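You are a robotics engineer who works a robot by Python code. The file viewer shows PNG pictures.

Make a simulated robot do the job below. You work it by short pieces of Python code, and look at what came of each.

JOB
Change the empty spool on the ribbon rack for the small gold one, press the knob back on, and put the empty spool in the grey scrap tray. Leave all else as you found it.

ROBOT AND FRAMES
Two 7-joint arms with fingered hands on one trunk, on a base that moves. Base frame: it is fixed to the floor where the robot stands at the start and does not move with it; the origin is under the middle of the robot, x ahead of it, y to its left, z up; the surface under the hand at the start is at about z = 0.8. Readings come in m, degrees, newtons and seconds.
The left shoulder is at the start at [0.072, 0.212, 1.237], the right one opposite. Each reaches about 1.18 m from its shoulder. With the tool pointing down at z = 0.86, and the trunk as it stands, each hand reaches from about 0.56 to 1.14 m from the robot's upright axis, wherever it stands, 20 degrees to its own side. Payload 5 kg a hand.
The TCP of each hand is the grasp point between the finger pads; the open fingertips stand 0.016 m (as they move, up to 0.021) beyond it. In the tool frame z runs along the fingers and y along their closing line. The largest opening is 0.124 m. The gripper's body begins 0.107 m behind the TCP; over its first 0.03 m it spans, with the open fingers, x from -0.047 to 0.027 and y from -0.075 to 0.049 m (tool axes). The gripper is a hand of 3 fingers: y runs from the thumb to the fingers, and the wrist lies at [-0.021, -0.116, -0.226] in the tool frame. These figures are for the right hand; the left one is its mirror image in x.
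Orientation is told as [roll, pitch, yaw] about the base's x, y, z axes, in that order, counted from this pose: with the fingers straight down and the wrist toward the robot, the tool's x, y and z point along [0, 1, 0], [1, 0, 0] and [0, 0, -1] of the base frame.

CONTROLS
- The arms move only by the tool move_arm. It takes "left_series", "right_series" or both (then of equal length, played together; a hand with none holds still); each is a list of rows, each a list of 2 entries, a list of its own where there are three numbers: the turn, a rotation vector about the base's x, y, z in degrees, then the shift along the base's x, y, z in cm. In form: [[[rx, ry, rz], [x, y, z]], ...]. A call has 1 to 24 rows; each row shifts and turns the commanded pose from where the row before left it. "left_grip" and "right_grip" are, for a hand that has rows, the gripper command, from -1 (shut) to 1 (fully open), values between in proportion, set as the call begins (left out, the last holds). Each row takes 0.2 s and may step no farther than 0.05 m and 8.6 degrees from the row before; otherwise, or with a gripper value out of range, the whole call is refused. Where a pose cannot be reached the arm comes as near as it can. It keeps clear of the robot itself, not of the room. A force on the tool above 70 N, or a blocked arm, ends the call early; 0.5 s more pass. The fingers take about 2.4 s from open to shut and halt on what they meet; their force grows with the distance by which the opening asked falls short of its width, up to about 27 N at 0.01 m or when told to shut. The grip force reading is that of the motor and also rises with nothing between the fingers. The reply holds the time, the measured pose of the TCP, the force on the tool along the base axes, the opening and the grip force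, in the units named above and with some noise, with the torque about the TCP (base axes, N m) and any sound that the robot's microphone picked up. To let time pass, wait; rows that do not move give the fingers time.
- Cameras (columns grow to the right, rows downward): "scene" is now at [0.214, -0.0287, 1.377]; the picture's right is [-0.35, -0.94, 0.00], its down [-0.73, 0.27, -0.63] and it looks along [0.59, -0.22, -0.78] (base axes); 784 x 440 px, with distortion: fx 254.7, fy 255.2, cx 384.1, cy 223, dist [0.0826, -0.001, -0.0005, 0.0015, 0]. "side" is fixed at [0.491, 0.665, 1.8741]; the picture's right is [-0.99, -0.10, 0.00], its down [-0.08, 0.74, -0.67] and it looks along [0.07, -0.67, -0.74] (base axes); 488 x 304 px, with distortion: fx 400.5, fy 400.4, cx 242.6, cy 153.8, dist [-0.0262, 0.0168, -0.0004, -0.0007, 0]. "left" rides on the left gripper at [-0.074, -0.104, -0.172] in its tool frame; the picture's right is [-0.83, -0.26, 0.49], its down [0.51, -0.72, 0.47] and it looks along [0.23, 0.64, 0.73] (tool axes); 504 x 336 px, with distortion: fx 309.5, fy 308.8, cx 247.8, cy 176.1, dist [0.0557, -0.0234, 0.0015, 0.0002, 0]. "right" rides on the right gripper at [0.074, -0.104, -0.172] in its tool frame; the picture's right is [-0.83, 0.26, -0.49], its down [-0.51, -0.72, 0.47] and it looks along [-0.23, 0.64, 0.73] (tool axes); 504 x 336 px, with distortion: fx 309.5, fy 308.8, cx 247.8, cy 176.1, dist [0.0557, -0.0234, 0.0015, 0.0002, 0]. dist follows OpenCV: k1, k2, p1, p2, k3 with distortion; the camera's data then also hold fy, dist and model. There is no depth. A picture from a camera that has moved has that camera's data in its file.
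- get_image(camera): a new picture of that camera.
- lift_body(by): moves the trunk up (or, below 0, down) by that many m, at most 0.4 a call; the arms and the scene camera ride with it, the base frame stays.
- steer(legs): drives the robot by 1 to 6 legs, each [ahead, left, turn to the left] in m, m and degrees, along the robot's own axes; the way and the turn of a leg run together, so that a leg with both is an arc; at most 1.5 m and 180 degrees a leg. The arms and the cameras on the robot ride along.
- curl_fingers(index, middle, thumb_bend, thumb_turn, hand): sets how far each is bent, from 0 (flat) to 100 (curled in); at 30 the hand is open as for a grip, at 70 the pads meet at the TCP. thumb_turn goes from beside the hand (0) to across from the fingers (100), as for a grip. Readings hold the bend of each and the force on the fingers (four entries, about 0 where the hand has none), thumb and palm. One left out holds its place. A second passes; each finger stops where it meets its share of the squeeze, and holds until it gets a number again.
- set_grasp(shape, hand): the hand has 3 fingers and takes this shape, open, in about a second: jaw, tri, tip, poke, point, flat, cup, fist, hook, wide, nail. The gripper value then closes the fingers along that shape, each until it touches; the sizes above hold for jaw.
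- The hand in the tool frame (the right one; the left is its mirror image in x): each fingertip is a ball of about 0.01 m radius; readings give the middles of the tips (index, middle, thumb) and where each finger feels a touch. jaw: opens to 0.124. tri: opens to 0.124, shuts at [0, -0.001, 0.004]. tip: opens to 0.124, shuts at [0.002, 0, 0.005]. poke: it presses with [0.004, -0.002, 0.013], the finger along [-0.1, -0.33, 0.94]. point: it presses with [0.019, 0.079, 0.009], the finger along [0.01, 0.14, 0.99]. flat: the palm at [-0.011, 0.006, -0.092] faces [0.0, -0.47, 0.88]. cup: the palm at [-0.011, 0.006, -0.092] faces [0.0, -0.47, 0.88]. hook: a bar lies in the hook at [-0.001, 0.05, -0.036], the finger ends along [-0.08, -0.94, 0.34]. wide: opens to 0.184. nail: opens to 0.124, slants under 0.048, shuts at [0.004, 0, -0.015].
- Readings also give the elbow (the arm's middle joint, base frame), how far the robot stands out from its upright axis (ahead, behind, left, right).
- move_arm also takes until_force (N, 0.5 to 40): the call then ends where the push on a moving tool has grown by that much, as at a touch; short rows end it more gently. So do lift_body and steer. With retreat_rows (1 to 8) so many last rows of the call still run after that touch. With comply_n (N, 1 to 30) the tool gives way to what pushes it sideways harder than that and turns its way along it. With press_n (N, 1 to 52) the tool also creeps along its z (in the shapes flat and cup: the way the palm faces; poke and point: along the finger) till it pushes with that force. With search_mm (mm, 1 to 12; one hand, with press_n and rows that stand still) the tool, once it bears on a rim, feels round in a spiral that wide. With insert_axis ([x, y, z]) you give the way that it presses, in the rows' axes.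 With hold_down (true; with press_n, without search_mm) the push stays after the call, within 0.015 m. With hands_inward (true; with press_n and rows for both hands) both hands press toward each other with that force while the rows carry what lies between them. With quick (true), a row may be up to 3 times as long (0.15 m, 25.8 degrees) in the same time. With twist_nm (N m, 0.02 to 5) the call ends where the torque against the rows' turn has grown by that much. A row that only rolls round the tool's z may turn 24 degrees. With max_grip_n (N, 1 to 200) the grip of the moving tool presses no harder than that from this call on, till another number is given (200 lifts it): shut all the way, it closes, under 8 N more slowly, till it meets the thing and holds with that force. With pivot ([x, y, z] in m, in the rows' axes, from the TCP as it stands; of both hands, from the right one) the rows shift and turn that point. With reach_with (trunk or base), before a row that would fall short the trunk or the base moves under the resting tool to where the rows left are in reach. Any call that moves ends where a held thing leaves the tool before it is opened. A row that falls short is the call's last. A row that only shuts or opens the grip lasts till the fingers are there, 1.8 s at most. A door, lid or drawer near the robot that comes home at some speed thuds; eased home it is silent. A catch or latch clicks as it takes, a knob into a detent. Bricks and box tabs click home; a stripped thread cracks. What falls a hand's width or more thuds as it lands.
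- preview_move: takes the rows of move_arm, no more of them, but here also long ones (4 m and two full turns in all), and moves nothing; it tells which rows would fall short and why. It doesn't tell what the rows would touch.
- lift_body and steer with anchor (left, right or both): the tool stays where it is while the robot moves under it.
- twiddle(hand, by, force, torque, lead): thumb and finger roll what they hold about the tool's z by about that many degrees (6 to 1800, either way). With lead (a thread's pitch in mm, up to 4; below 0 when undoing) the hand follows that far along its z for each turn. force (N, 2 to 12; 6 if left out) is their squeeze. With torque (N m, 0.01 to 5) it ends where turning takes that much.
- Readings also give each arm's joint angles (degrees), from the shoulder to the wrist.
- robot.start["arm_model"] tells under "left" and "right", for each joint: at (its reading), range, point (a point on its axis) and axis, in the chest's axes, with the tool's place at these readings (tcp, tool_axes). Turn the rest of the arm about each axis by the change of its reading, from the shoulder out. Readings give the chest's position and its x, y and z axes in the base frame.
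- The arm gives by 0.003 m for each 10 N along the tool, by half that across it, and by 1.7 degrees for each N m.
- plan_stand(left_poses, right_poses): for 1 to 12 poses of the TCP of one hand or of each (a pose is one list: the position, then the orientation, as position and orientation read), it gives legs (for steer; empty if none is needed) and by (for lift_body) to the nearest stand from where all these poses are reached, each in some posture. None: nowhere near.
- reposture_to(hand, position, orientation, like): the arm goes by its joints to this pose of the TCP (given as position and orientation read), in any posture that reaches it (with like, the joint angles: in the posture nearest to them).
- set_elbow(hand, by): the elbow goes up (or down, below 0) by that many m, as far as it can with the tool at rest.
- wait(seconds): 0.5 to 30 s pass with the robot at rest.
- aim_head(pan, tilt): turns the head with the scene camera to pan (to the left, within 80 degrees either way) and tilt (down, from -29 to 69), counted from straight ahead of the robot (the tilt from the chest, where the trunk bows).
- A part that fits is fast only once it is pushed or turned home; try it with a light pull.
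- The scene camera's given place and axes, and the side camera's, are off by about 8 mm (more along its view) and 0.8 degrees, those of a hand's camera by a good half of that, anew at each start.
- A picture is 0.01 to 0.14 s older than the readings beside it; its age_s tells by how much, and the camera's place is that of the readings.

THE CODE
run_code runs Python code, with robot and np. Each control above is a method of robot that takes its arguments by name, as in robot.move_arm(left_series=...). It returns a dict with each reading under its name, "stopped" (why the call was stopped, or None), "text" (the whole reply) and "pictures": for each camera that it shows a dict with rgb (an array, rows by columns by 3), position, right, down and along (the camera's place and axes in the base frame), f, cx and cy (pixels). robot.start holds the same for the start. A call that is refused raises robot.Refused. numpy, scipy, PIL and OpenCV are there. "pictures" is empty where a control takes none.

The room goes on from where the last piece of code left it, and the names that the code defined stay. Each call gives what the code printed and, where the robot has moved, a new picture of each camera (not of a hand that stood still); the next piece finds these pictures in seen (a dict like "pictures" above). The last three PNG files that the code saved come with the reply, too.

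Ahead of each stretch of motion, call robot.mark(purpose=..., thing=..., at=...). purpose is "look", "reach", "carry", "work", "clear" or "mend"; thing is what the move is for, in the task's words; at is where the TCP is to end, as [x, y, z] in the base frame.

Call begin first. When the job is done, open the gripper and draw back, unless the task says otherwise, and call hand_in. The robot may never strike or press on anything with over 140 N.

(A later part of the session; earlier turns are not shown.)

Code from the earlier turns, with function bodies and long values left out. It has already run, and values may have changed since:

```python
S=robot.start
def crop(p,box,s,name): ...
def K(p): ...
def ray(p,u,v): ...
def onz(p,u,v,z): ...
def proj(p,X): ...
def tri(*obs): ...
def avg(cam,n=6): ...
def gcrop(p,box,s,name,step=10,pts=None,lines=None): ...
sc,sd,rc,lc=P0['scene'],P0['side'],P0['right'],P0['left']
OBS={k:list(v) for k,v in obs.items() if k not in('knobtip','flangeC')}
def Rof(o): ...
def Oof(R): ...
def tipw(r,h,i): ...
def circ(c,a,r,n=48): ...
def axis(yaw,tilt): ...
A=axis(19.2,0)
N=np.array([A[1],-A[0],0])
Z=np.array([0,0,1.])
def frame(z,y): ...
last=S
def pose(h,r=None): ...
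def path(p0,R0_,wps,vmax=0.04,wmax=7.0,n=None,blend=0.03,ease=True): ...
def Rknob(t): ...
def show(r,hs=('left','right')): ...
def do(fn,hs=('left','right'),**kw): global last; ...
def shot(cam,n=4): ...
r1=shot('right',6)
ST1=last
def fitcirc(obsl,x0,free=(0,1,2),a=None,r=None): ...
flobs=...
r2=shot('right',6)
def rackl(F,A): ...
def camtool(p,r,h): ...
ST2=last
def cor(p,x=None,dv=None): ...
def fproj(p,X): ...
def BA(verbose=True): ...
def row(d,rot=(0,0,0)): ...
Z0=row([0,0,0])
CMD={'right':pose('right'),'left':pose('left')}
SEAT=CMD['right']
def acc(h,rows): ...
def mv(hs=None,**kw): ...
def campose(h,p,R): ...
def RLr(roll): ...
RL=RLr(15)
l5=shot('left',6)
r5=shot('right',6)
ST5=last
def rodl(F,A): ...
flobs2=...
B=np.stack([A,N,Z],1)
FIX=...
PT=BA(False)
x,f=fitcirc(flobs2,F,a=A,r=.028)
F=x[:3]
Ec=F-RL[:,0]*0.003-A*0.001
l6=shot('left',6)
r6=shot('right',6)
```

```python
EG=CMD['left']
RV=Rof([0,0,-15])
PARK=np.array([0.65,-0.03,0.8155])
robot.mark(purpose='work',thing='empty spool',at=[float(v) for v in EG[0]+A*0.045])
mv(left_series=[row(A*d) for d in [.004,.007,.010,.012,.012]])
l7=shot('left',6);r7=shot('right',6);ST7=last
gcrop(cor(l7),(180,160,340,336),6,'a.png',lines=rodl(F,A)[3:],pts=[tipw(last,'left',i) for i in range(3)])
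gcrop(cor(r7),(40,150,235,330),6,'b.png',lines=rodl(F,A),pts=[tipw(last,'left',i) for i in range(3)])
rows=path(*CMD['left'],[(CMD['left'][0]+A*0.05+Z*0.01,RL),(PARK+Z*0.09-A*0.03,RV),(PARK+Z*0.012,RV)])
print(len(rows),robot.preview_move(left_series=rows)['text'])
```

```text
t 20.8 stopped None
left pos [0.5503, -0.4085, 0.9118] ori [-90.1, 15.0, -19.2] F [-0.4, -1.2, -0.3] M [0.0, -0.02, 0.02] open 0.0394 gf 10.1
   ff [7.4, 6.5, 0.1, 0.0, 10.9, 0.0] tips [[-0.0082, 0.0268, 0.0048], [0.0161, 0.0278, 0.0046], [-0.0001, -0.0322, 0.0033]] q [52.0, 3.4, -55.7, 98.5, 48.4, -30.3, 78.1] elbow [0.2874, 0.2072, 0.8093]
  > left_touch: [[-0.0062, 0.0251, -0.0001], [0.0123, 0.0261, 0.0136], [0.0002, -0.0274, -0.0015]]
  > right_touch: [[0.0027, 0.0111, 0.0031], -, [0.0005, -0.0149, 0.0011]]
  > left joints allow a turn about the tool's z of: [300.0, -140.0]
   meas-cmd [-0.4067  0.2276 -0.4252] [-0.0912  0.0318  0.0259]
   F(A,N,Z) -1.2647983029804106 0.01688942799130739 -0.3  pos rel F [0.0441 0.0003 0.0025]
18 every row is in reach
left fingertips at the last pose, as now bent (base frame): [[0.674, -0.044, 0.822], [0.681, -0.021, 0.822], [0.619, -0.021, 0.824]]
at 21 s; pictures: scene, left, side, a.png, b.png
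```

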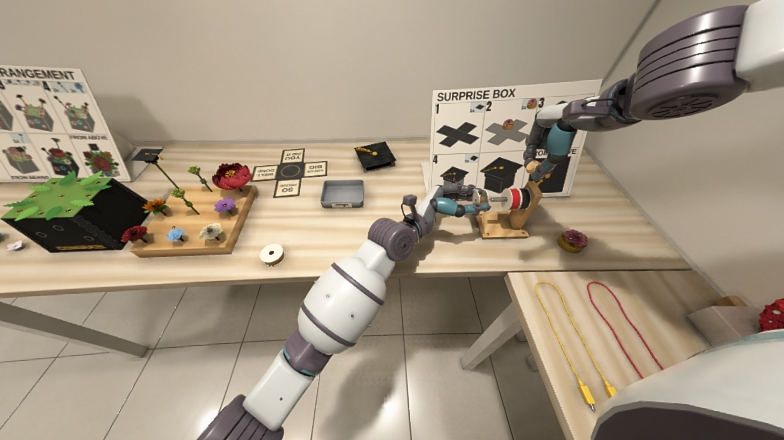

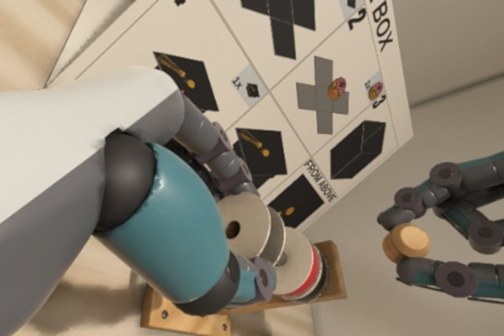

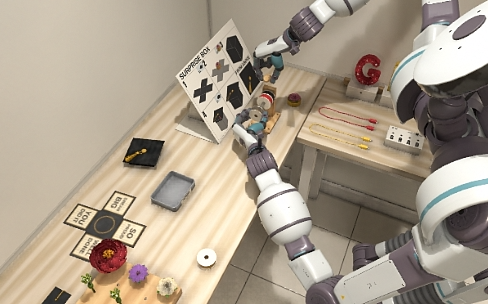

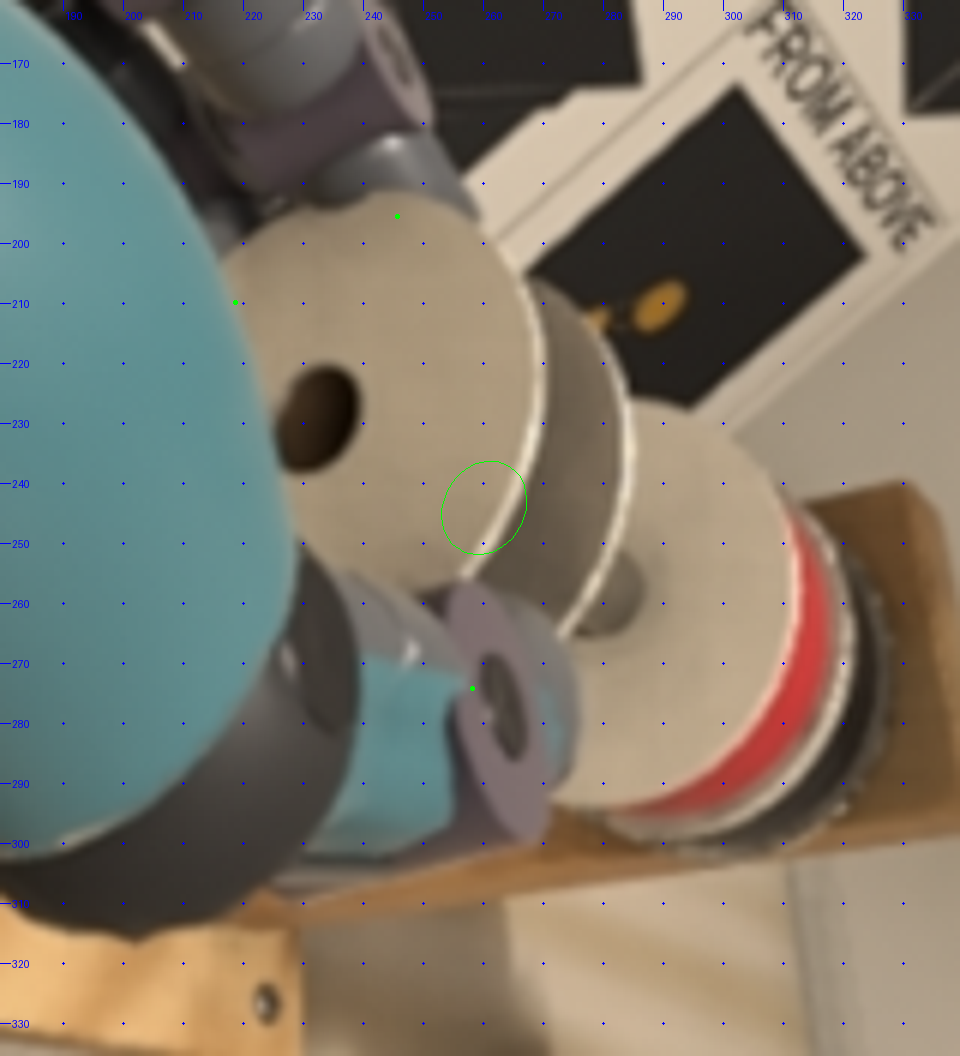

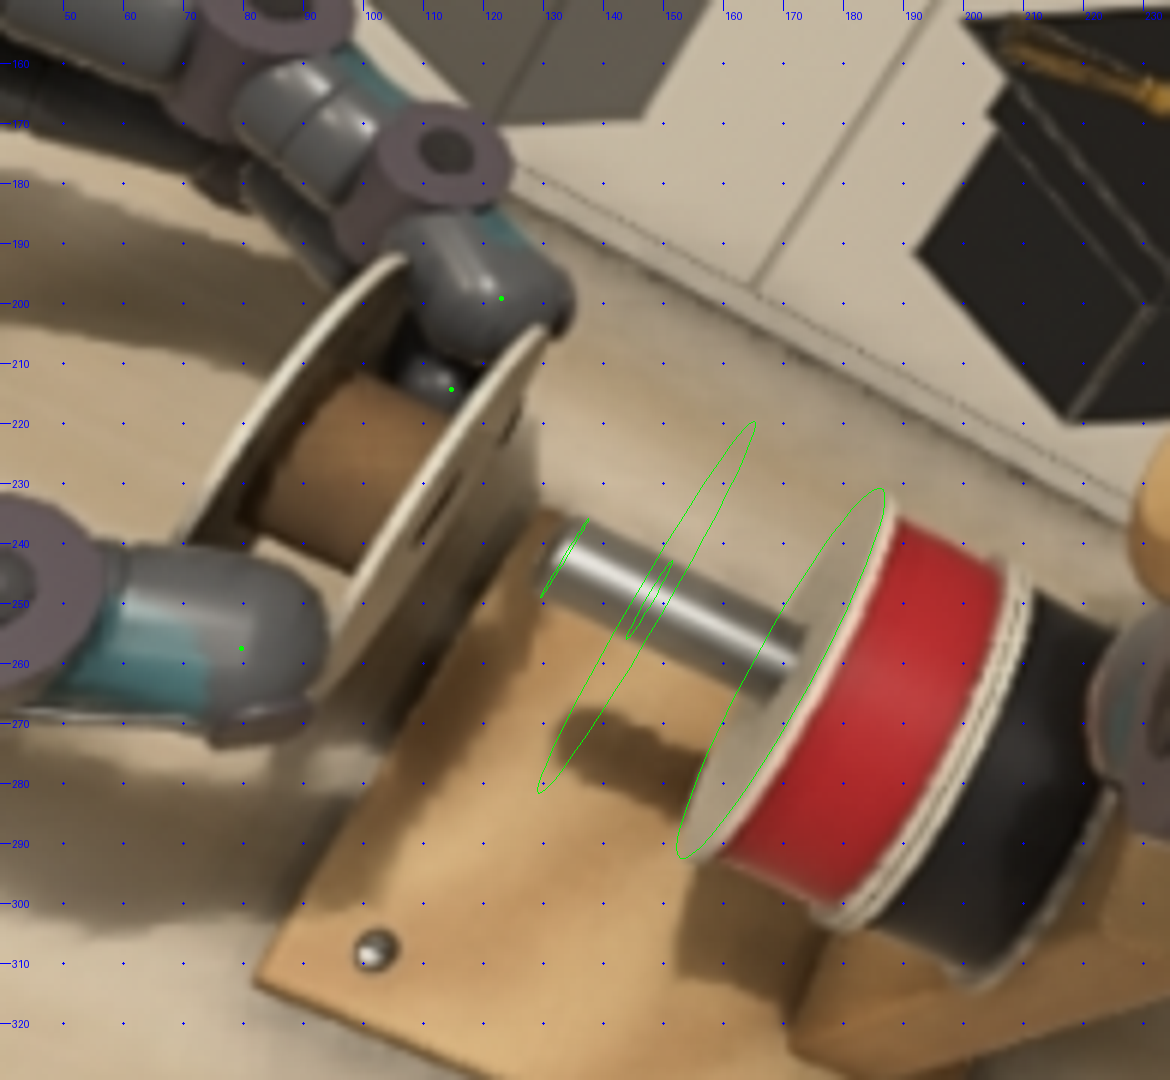

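```python
robot.mark(purpose='carry',thing='empty spool',at=[float(v) for v in PARK])
mv(left_series=rows)
mv(left_series=[row(-Z*d) for d in [.005,.004,.003,.002,.002]],until_force=3)
l8=shot('left',6);ST8=last
gcrop(cor(l8),(180,160,340,336),6,'a.png',pts=[tipw(last,'left',i) for i in range(3)])
```

```text
t 24.9 stopped None
left pos [0.6502, -0.0278, 0.8285] ori [0.0, 0.0, -15.0] F [0.1, 0.1, -0.4] M [0.0, -0.02, -0.01] open 0.0379 gf 10.6
   ff [7.2, 7.7, 0.0, 0.1, 11.7, 0.1] tips [[-0.0092, 0.0258, 0.0043], [0.016, 0.0277, 0.0052], [0.0001, -0.0317, 0.0039]] q [81.5, 33.1, -73.4, 117.4, 28.9, -81.6, 62.4] elbow [0.4201, 0.4432, 0.9996]
  > left_touch: [[-0.0073, 0.0249, 0.0015], [0.0134, 0.0262, 0.0131], [-0.0001, -0.028, -0.001]]
  > right_touch: [[0.0028, 0.0107, 0.0034], -, [0.0009, -0.0154, 0.0004]]
  > left joints allow a turn about the tool's z of: [230.0, -100.0]
   meas-cmd [0.2 2.2 1. ] [-0.  0.  0.]
   F(A,N,Z) 0.12732430169760645 0.06155097234988979 -0.4  pos rel F [ 0.4365 -0.0305 -0.0808]
t 26.3 stopped stopped in row 5 (left hand): the force on the tool changed by as much as was asked; the commanded pose now lies on the row's line, as far along as the tool got
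left pos [0.6499, -0.0285, 0.8164] ori [0.0, 0.0, -14.9] F [0.2, 0.2, 0.1] M [0.05, 0.0, 0.01] open 0.0378 gf 10.0
   ff [7.5, 8.2, 0.0, 0.0, 12.2, 0.1] tips [[-0.0092, 0.0258, 0.0043], [0.016, 0.0277, 0.0052], [0.0001, -0.0314, 0.0026]] q [80.6, 32.9, -73.7, 116.8, 27.8, -80.9, 62.4] elbow [0.4131, 0.4415, 0.997]
  > left_touch: [[-0.0066, 0.0234, 0.0013], [0.0125, 0.0255, 0.0131], [-0.0005, -0.0263, -0.0008]]
  > right_touch: [[0.0032, 0.0115, 0.0033], -, [0.0007, -0.0155, 0.0014]]
  > left joints allow a turn about the tool's z of: [230.0, -100.0]
  > stopped in row 5 (left hand): the force on the tool changed by as much as was asked; the commanded pose now lies on the row's line, as far along as the tool got
   meas-cmd [0. 0. 0.] [0. 0. 0.]
   F(A,N,Z) 0.2546486033952129 0.12310194469977959 0.1  pos rel F [ 0.4357 -0.0306 -0.0929]
at 26 s; pictures: scene, left, side, a.png
```

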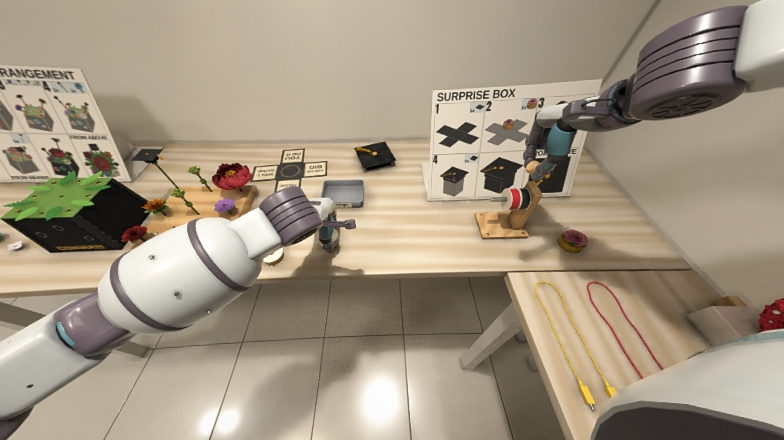

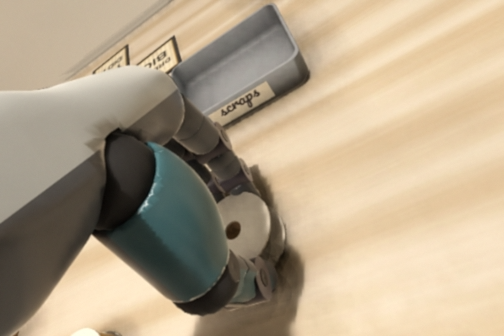

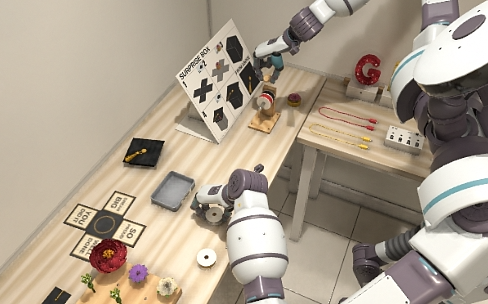

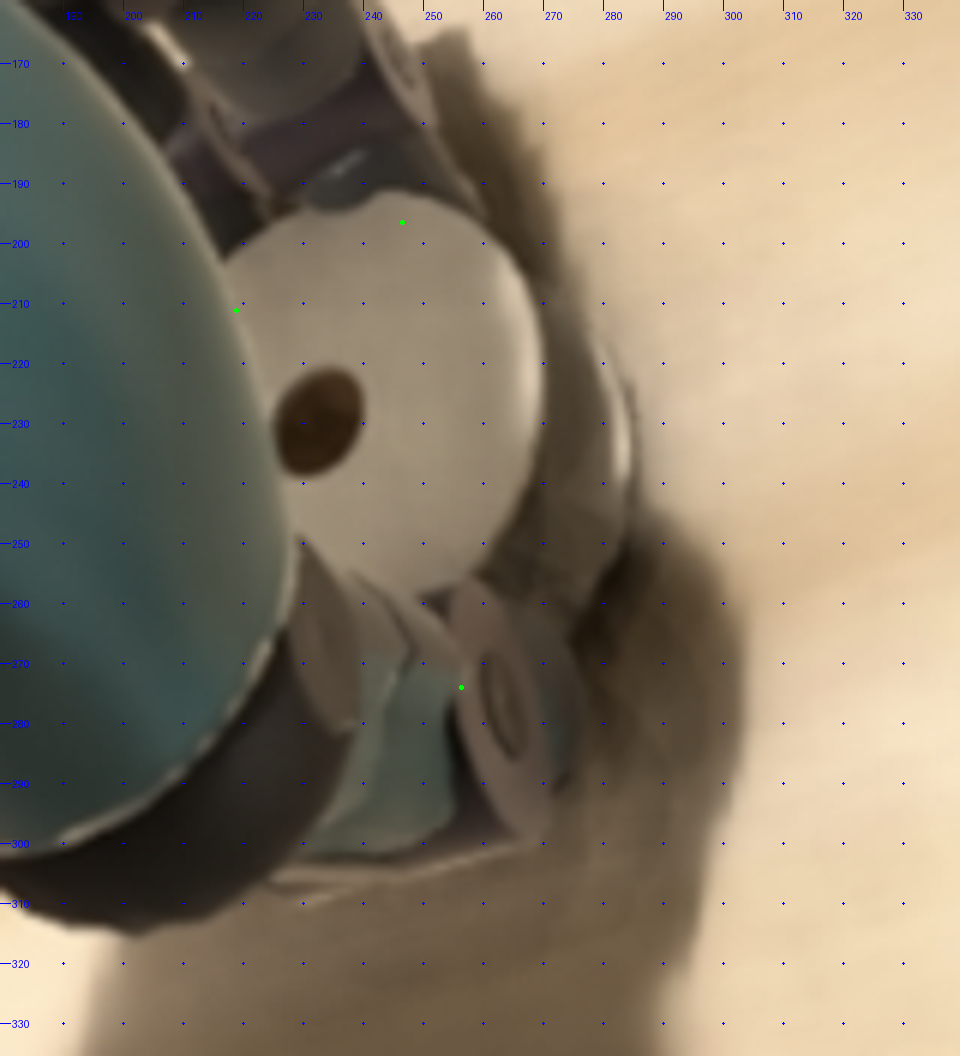

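```python
PARKP=CMD['left']
robot.mark(purpose='clear',thing='empty spool',at=[float(v) for v in PARKP[0]+Z*0.05])
mv(left_series=[Z0],left_grip=0.4)
G=PT['gold'].copy();G[2]=0.822
Gc=G-RV[:,0]*0.004
robot.mark(purpose='reach',thing='small gold spool',at=[float(v) for v in Gc])
mv(left_series=path(*CMD['left'],[(PARKP[0]+Z*0.06,RV),(Gc+Z*0.06-A*0.02,RV),(Gc+Z*0.04,RV)],vmax=0.035,blend=0.025))
l9=shot('left',6);ST9=last;d9=shot('side');s9=shot('scene')
def spl(c,a,w=.022): return [circ(c,a,.0283),circ(c-a*w,a,.0283),circ(c,a,.0065)]
gcrop(cor(l9),(180,160,340,336),6,'a.png',lines=spl(G,Z),pts=[tipw(last,'left',i) for i in range(3)])
```

```text
t 28.4 stopped None
left pos [0.65, -0.0285, 0.8165] ori [0.0, -0.1, -14.9] F [1.2, -0.9, -0.3] M [-0.01, -0.01, -0.02] open 0.0868 gf 0.0
   ff [0.0, 0.5, 0.1, 0.1, 0.0, 0.0] tips [[-0.0089, 0.0521, 0.0047], [0.016, 0.0537, 0.0047], [-0.0002, -0.0533, 0.0038]] q [80.6, 32.9, -73.7, 116.8, 27.7, -80.8, 62.4] elbow [0.4131, 0.4415, 0.997]
  > left_touch: [-, [0.0099, 0.0541, 0.0164], -]
  > right_touch: [[0.0031, 0.0114, 0.0039], -, [0.0006, -0.0147, 0.0012]]
  > left joints allow a turn about the tool's z of: [230.0, -100.0]
   meas-cmd [0.1 0.  0.1] [-0.0257 -0.0966  0.    ]
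   F(A,N,Z) 0.08997148258788988 0.10632559579394339 0.37  pos rel F [ 0.4357 -0.0305 -0.0928]
t 30.5 stopped None
left pos [0.6504, 0.1185, 0.8621] ori [0.0, 0.0, -15.0] F [-0.2, 0.6, 0.1] M [0.04, -0.01, 0.02] open 0.0865 gf 0.1
   ff [0.0, 0.0, 0.0, 0.0, 0.0, 0.0] tips [[-0.0089, 0.0521, 0.0047], [0.0163, 0.0531, 0.0048], [-0.0002, -0.0533, 0.0038]] q [80.2, 50.9, -66.8, 124.0, 37.8, -74.0, 54.6] elbow [0.3401, 0.5628, 1.0507]
  > right_touch: [[0.0016, 0.0113, 0.0034], -, [0.0003, -0.0151, 0.0007]]
  > left joints allow a turn about the tool's z of: [220.0, -110.0]
   meas-cmd [-0.083  -0.9969  0.1   ] [0. 0. 0.]
   F(A,N,Z) 0.500852492794772 -0.3861952620906462 0.1  pos rel F [ 0.5747 -0.0785 -0.0472]
at 31 s; pictures: scene, left, side, a.png
```

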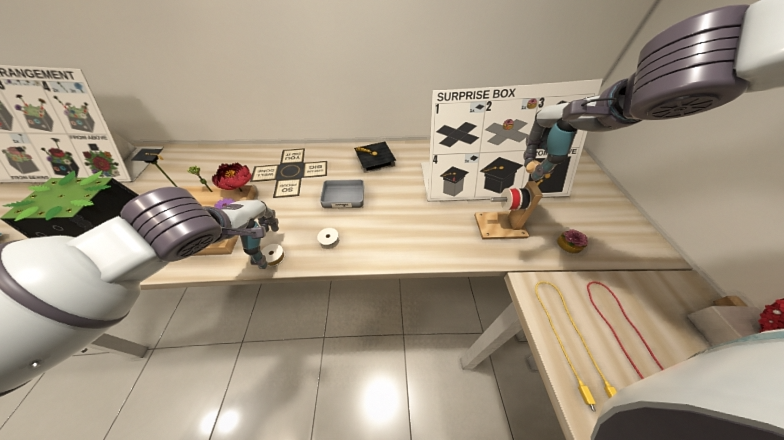

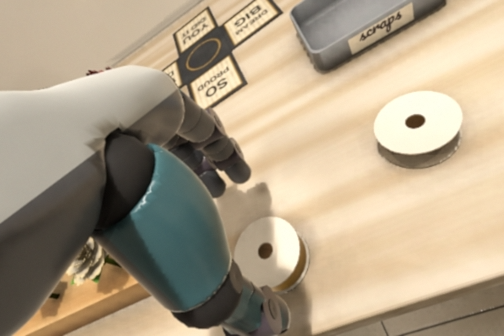

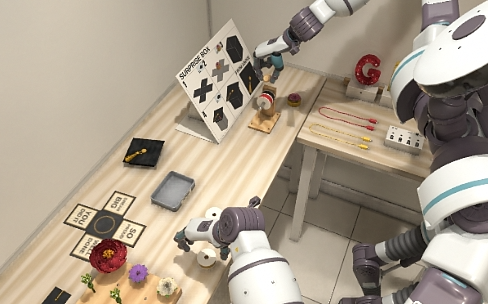

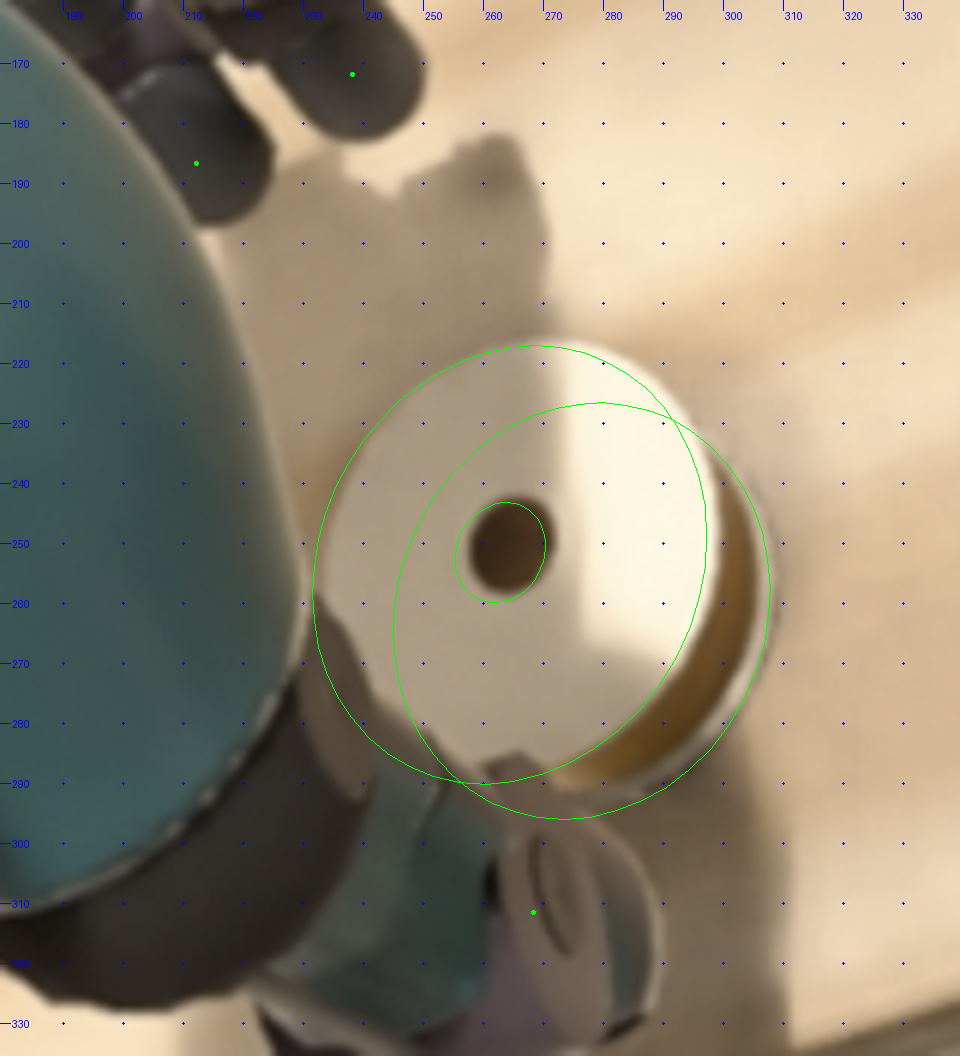

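```python
G=onz(cor(l9),264.7,250.3,0.822);print(G, onz(cor(l9),415.5,121,0.822))
Gc=G-RV[:,0]*0.0035+RV[:,1]*0.001;Gc[2]=0.8185
robot.mark(purpose='reach',thing='small gold spool',at=[float(v) for v in Gc])
mv(left_series=path(*CMD['left'],[(Gc,RV)],vmax=0.015),left_grip=0.25)
mv(left_series=[Z0]*5,left_grip=-1,max_grip_n=20)
l10=shot('left',6);ST10=last
gcrop(cor(l10),(180,160,340,336),6,'a.png',lines=spl(G,Z),pts=[tipw(last,'left',i) for i in range(3)])
```

```text
[0.6512 0.1216 0.822 ] [ 0.6497 -0.0257  0.822 ]
t 32.0 stopped None
left pos [0.6509, 0.1184, 0.8186] ori [0.0, 0.0, -14.9] F [-0.4, -0.9, -0.3] M [0.0, -0.01, 0.03] open 0.0777 gf 0.1
   ff [0.0, 0.1, 0.1, 0.0, 0.0, 0.1] tips [[-0.0094, 0.0483, 0.0055], [0.016, 0.049, 0.0045], [0.0004, -0.0496, 0.0044]] q [77.2, 50.3, -68.7, 121.7, 33.7, -70.7, 55.2] elbow [0.3337, 0.559, 1.0353]
  > right_touch: [[0.0022, 0.012, 0.0026], -, [0.0009, -0.0146, 0.0008]]
  > left joints allow a turn about the tool's z of: [220.0, -110.0]
   meas-cmd [-0.3527  0.4523  0.1   ] [0.  0.  0.1]
   F(A,N,Z) -0.9814853919091663 -0.08177056603026756 -0.3  pos rel F [ 0.5748 -0.078  -0.0907]
t 34.2 stopped None
left pos [0.651, 0.1185, 0.8185] ori [0.0, 0.0, -14.9] F [0.3, 0.0, -0.8] M [0.0, 0.01, -0.03] open 0.0458 gf 20.2
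   ff [12.5, 6.9, 0.0, 0.1, 18.2, 0.0] tips [[-0.0084, 0.0313, 0.0043], [0.016, 0.0321, 0.0049], [0.0, -0.0358, 0.0037]] q [77.2, 50.3, -68.7, 121.7, 33.7, -70.6, 55.2] elbow [0.3337, 0.559, 1.0353]
  > left_touch: [[-0.0069, 0.0237, 0.0051], [0.014, 0.0248, 0.0055], [0.0031, -0.0281, 0.0039]]
  > right_touch: [[0.0028, 0.0124, 0.0034], -, [0.001, -0.0146, 0.001]]
  > left joints allow a turn about the tool's z of: [220.0, -110.0]
   meas-cmd [-0.2527  0.5523  0.    ] [0.  0.  0.1]
   F(A,N,Z) 0.14250092693518754 0.013909918138233043 0.05  pos rel F [ 0.5749 -0.0779 -0.0908]
at 34 s; pictures: scene, left, side, a.png
```

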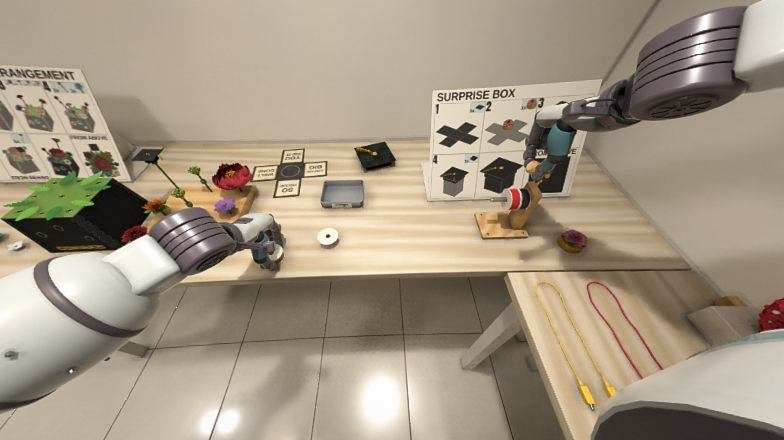

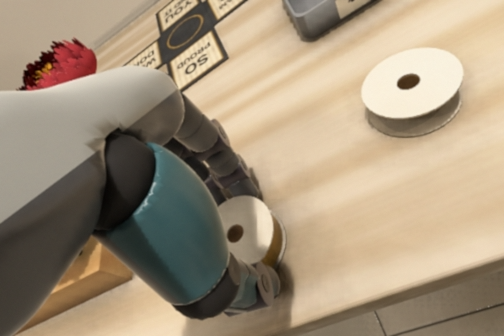

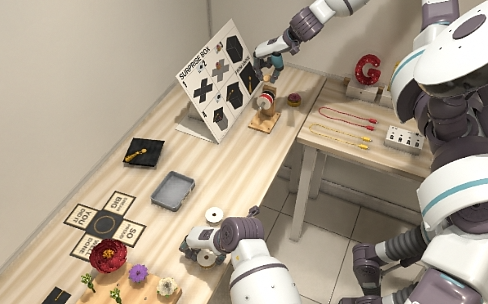

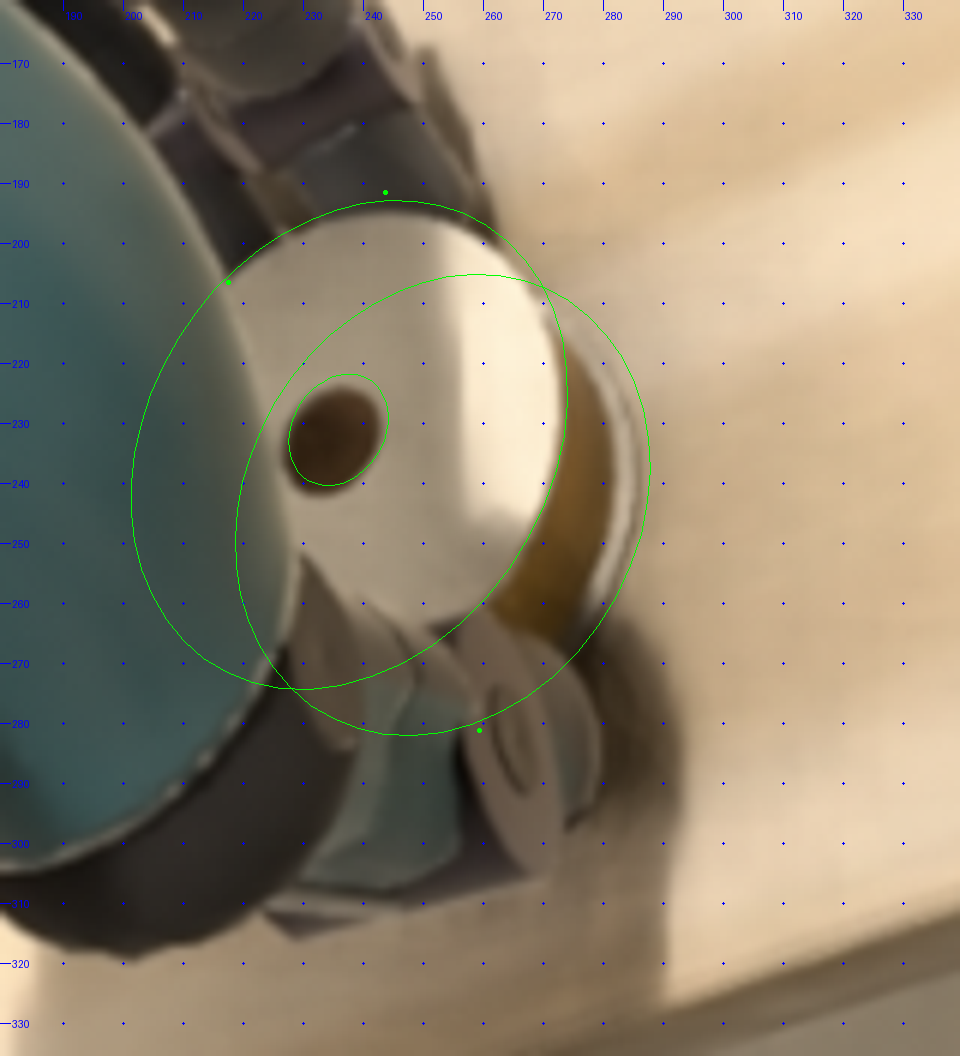

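```python
hc=onz(cor(l10),234.7,232.8,0.822);t,R=pose('left');hT=R.T@(hc-t);print('hole in tool',hT)
hT=np.array([0.004,-0.002,-0.0035])
def tcp_for(s_outer,off=np.zeros(3)): return F+A*s_outer+off-RL@hT
P1=tcp_for(0.013+0.008+0.022,Z*0.0003)
robot.mark(purpose='carry',thing='small gold spool',at=[float(v) for v in P1])
p0=CMD['left'][0]
rows=path(*CMD['left'],[(p0+Z*0.075,RV),(P1+A*0.09+Z*0.01,RL),(P1,RL)],vmax=0.04)
print(len(rows),robot.preview_move(left_series=rows)['text'])
mv(left_series=rows)
l11=shot('left',6);r11=shot('right',6);s11=shot('scene',6);ST11=last
t,R=CMD['left'];gl=spl(t+R@hT,-R[:,2])+[circ(t+R@hT+R[:,2]*.022,R[:,2],.0065)]
gcrop(cor(l11),(180,160,340,336),6,'a.png',lines=gl+rodl(F,A)[1:2])
gcrop(cor(r11),(40,150,235,330),6,'b.png',lines=gl+rodl(F,A)[1:])
```

```text
hole in tool [ 0.0042 -0.0014 -0.0035]
19 every row is in reach
left fingertips at the last pose, as now bent (base frame): [[0.58, -0.429, 0.913], [0.575, -0.428, 0.889], [0.517, -0.406, 0.922]]
t 38.5 stopped None
left pos [0.5507, -0.4137, 0.9134] ori [-90.1, 14.8, -19.2] F [0.5, 0.6, 0.0] M [0.01, 0.01, 0.01] open 0.0455 gf 20.3
   ff [12.4, 7.0, 0.1, 0.0, 18.1, 0.0] tips [[-0.0084, 0.0313, 0.0043], [0.016, 0.0321, 0.0049], [0.0, -0.0358, 0.0037]] q [53.8, 3.8, -57.7, 98.0, 47.3, -28.8, 81.0] elbow [0.3019, 0.2108, 0.8148]
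  > left_touch: [[-0.0068, 0.0241, 0.0049], [0.014, 0.0248, 0.0052], [0.0029, -0.0276, 0.004]]
  > right_touch: [[0.0034, 0.0118, 0.0028], -, [0.0006, -0.0141, 0.0007]]
  > left joints allow a turn about the tool's z of: [300.0, -140.0]
   meas-cmd [-0.5956 -0.0023  0.4266] [-0.157  -0.1571  0.0257]
   F(A,N,Z) 0.7310591455117803 0.2748681970755906 0.0  pos rel F [0.0393 0.0024 0.0041]
at 38 s; pictures: scene, left, side, a.png, b.png
```

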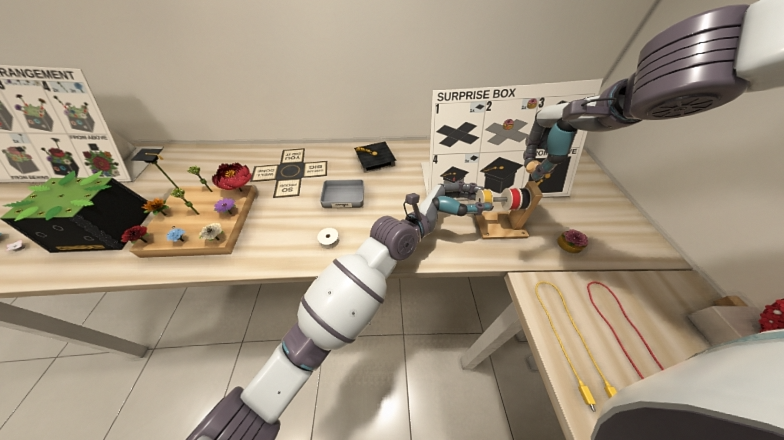

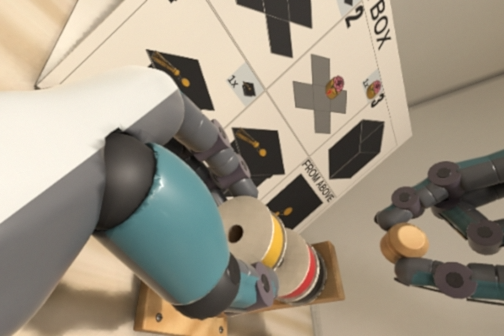

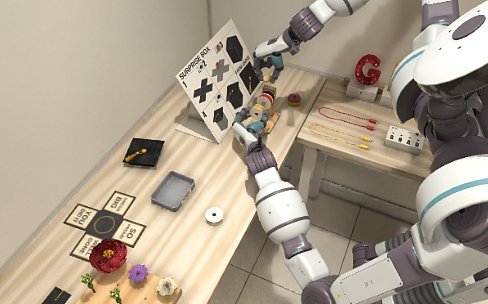

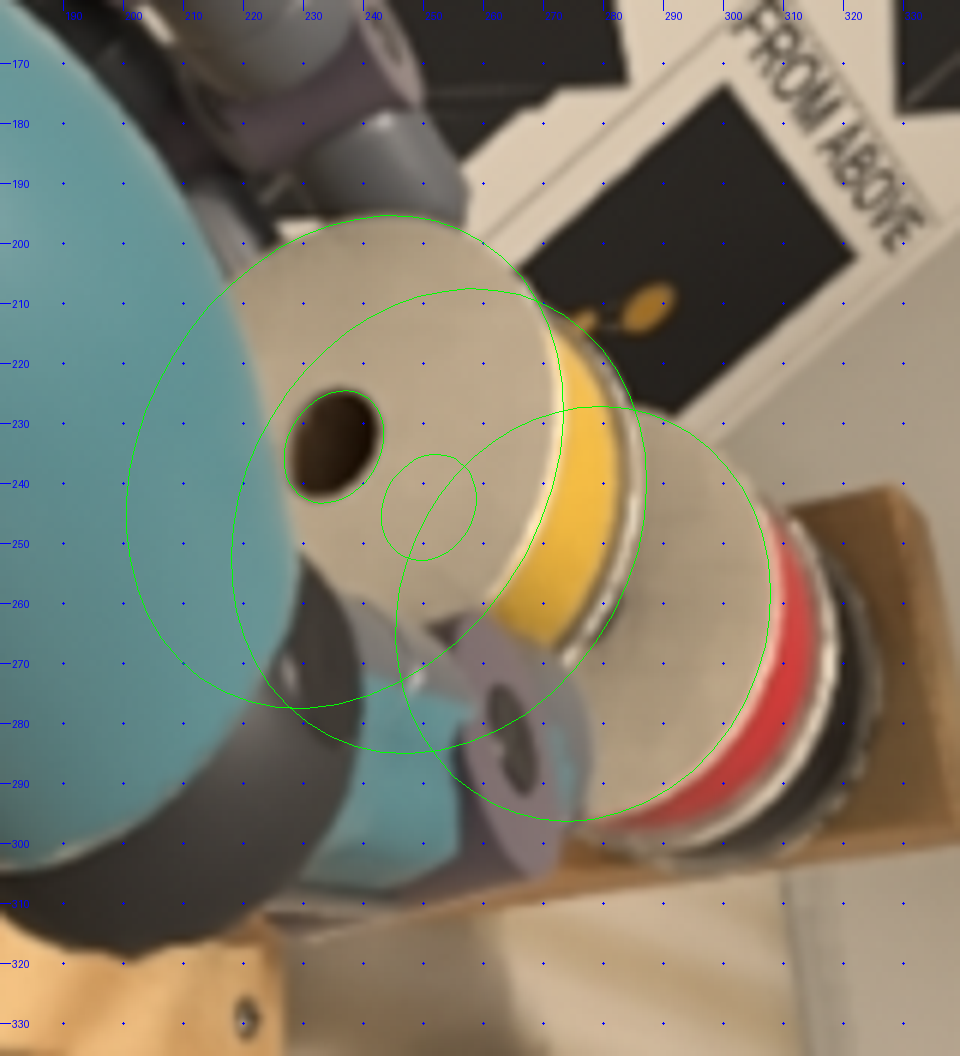

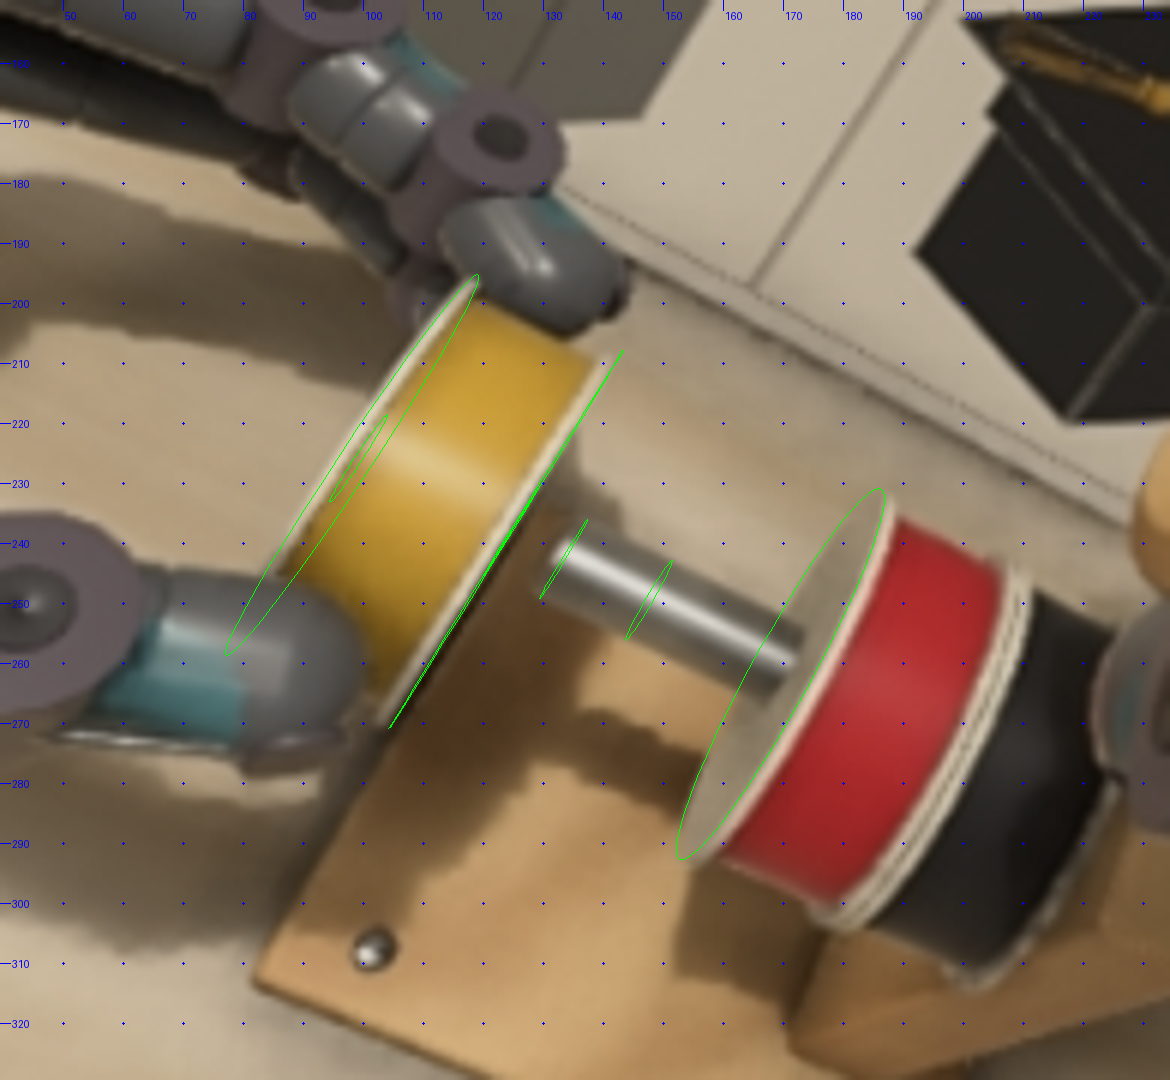

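```python
robot.mark(purpose='work',thing='small gold spool',at=[float(v) for v in P1-A*0.043])
mv(left_series=[row(-A*d) for d in [.004,.003,.002,.002,.002,.003,.004,.005,.005,.005,.004,.002,.002,.0015]],until_force=6)
l12=shot('left',6);r12=shot('right',6);ST12=last
t,R=CMD['left'];gl=spl(t+R@hT,-R[:,2])
gcrop(cor(l12),(180,160,340,336),6,'a.png',lines=gl+rodl(F,A)[1:2])
gcrop(cor(r12),(40,150,235,330),6,'b.png',lines=rodl(F,A))
```

```text
t 41.6 stopped None
left pos [0.5381, -0.455, 0.9139] ori [-90.1, 14.9, -19.4] F [-0.2, 2.8, 1.5] M [-0.01, 0.02, -0.02] open 0.0449 gf 20.0
   ff [12.4, 7.3, 0.1, 0.1, 20.2, 0.0] tips [[-0.0081, 0.0298, 0.0049], [0.0149, 0.031, 0.0055], [0.0, -0.0358, 0.0037]] q [52.4, -1.2, -57.9, 95.1, 43.1, -29.4, 81.4] elbow [0.293, 0.169, 0.8115]
  > left_touch: [[-0.0062, 0.024, 0.0047], [0.0131, 0.0242, 0.0061], [0.002, -0.0301, 0.0035]]
  > right_touch: [[0.0031, 0.0116, 0.003], -, [0.0008, -0.0151, 0.0009]]
  > left joints allow a turn about the tool's z of: [300.0, -140.0]
   meas-cmd [1.439  0.7225 0.9266] [-0.1242 -0.0624 -0.1742]
   F(A,N,Z) 2.5784805073172303 -1.1097018849155293 1.5  pos rel F [-0.0038  0.0041  0.0046]
at 42 s; pictures: scene, left, side, a.png, b.png
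```

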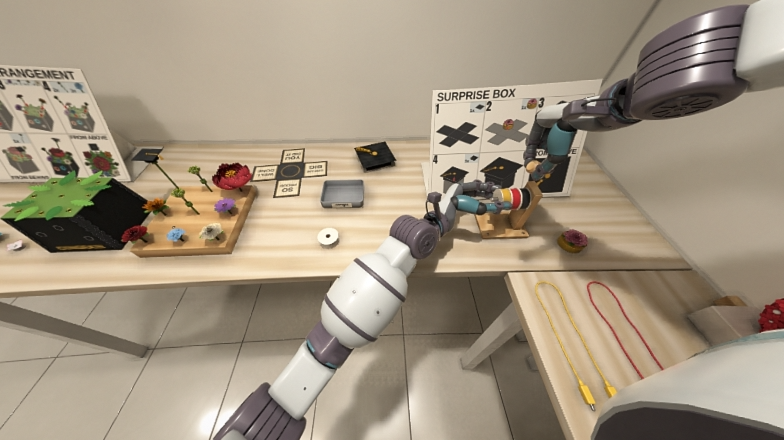

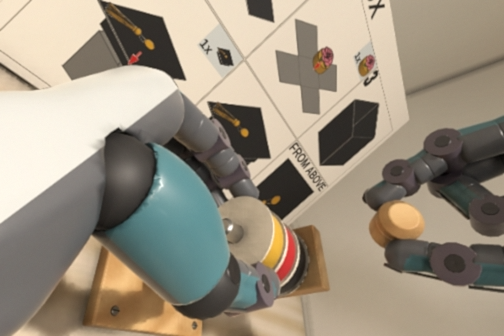

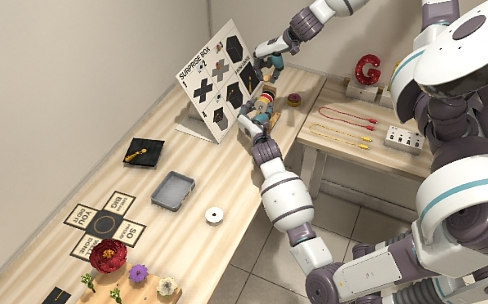

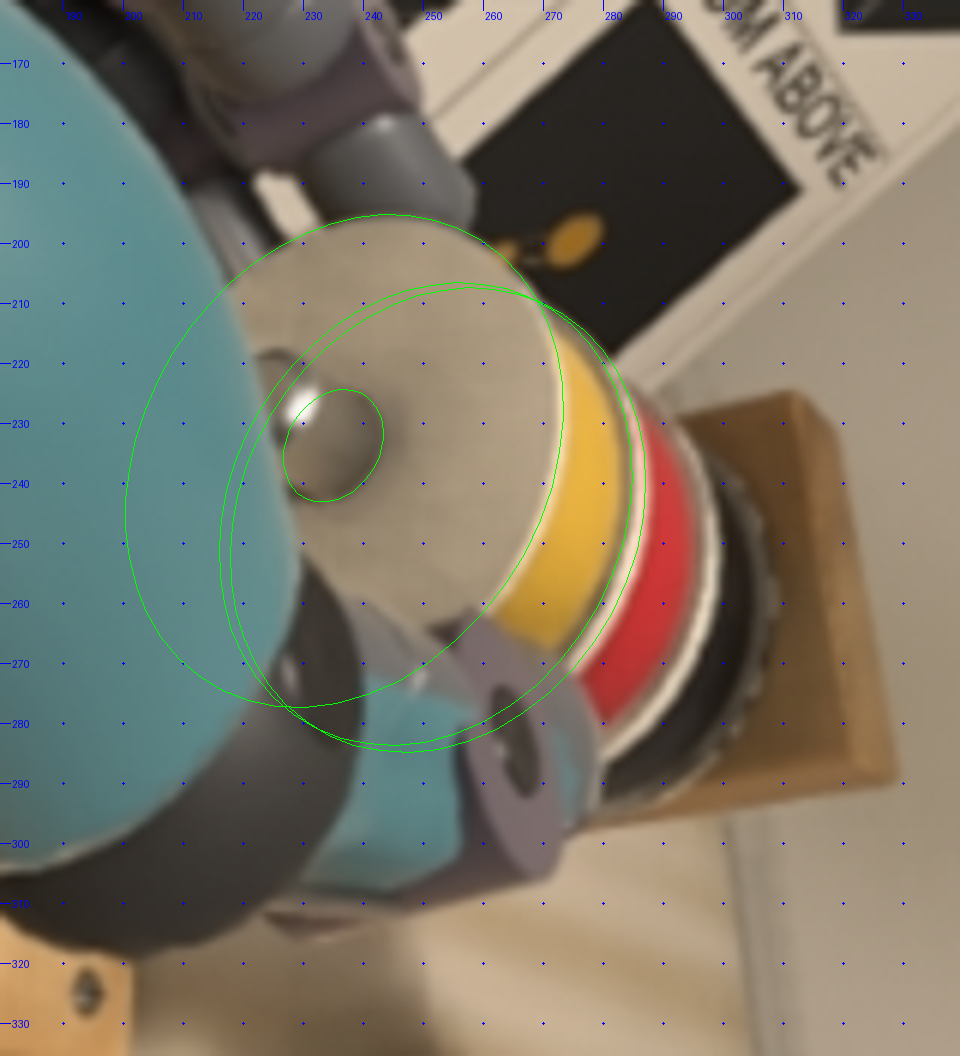

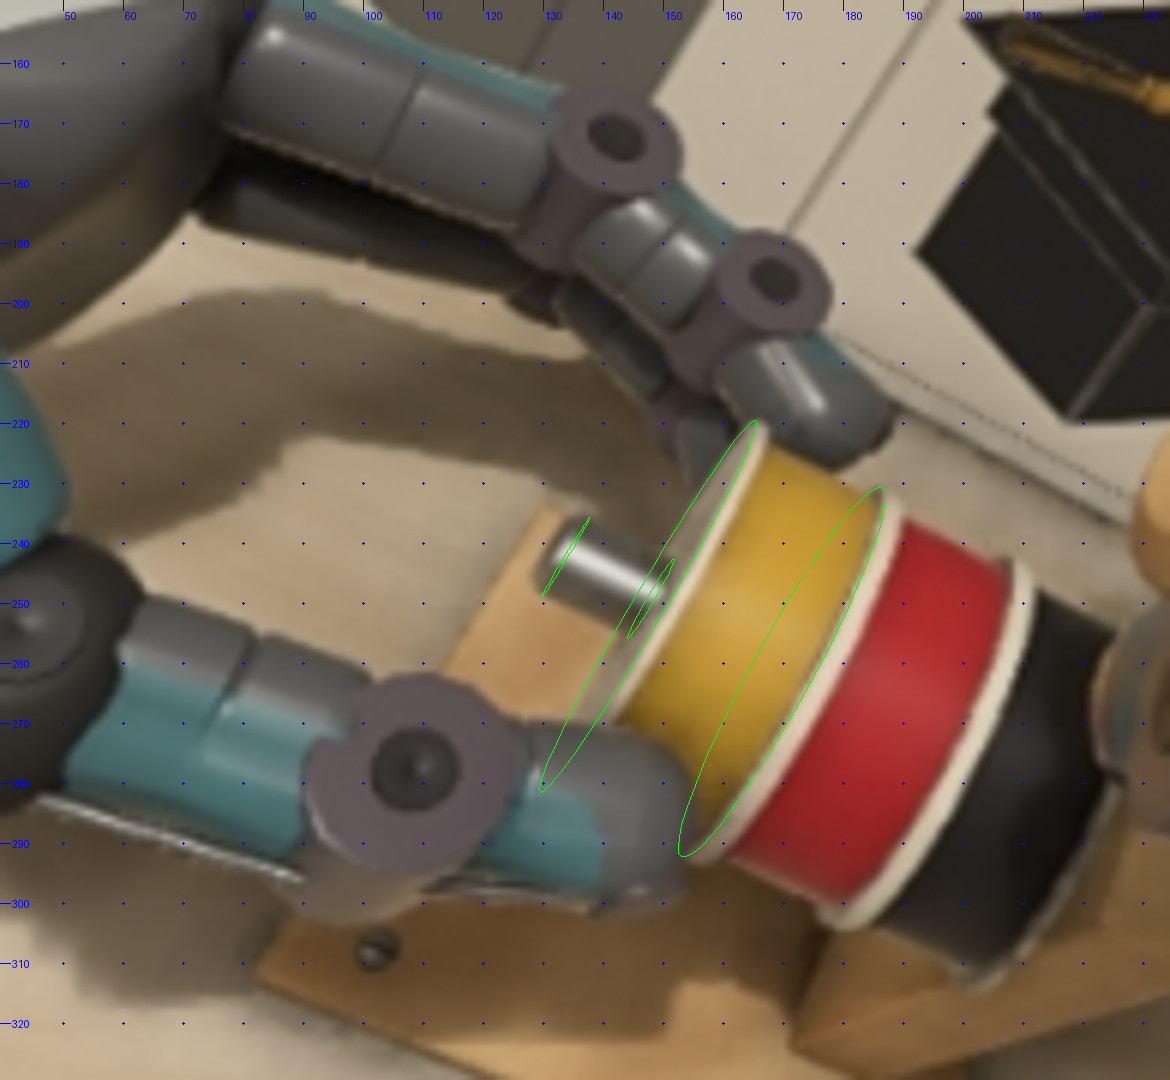

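```python
E=onz(cor(l9),415.5,121,0.822);print(E, onz(cor(l10),408,81.5,0.822))
Eg=E-RV[:,0]*0.0035+RV[:,1]*0.001;Eg[2]=0.8175
p0=CMD['left'][0]
robot.mark(purpose='clear',thing='small gold spool',at=[float(v) for v in p0+A*0.07])
mv(left_series=[Z0],left_grip=0.35)
robot.mark(purpose='reach',thing='empty spool',at=[float(v) for v in Eg+Z*0.04])
rows=path(*CMD['left'],[(p0+A*0.09,RL),(Eg+Z*0.09-A*0.02,RV),(Eg+Z*0.04,RV)])
mv(left_series=rows)
r13=shot('right',6);l13=shot('left',6);ST13=last
gcrop(cor(r13),(85,195,285,330),6,'b.png',lines=rodl(F,A))
```

```text
[ 0.6497 -0.0257  0.822 ] [ 0.6492 -0.0244  0.822 ]
t 43.2 stopped None
left pos [0.5371, -0.4559, 0.9132] ori [-90.0, 14.8, -19.2] F [-0.6, -0.4, -0.1] M [0.02, 0.04, 0.0] open 0.0843 gf 0.1
   ff [0.0, 0.0, 0.0, 0.0, 0.1, 0.1] tips [[-0.0086, 0.0514, 0.0047], [0.0165, 0.0512, 0.0049], [-0.0001, -0.0529, 0.0031]] q [52.4, -1.3, -57.8, 95.1, 42.9, -29.5, 81.4] elbow [0.2918, 0.1707, 0.8136]
  > right_touch: [[0.0025, 0.0117, 0.003], -, [0.0007, -0.0144, 0.0009]]
  > left joints allow a turn about the tool's z of: [300.0, -140.0]
   meas-cmd [ 0.439  -0.1775  0.2266] [-0.0658 -0.1889  0.    ]
   F(A,N,Z) 1.116475295379141 -0.22996285527897684 0.95  pos rel F [-0.005   0.0034  0.0039]
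t 47.3 stopped None
left pos [0.6491, -0.0291, 0.8569] ori [0.1, 0.0, -15.1] F [-0.5, 0.2, 0.2] M [-0.03, 0.0, 0.01] open 0.0844 gf 0.2
   ff [0.1, 0.0, 0.0, 0.0, 0.1, 0.0] tips [[-0.0086, 0.0514, 0.0047], [0.0165, 0.0512, 0.0049], [-0.0001, -0.0529, 0.0031]] q [85.2, 33.3, -74.1, 118.9, 32.0, -83.2, 63.5] elbow [0.4326, 0.4448, 1.0218]
  > right_touch: [[0.0036, 0.0119, 0.0034], -, [0.0012, -0.0149, 0.001]]
  > left joints allow a turn about the tool's z of: [230.0, -100.0]
   meas-cmd [-0.7069  0.2492 -0.6   ] [ 0.0966 -0.026  -0.1   ]
   F(A,N,Z) 0.024441950678204614 -0.5379615144664572 0.2  pos rel F [ 0.4349 -0.0312 -0.0524]
at 47 s; pictures: scene, left, side, b.png
```

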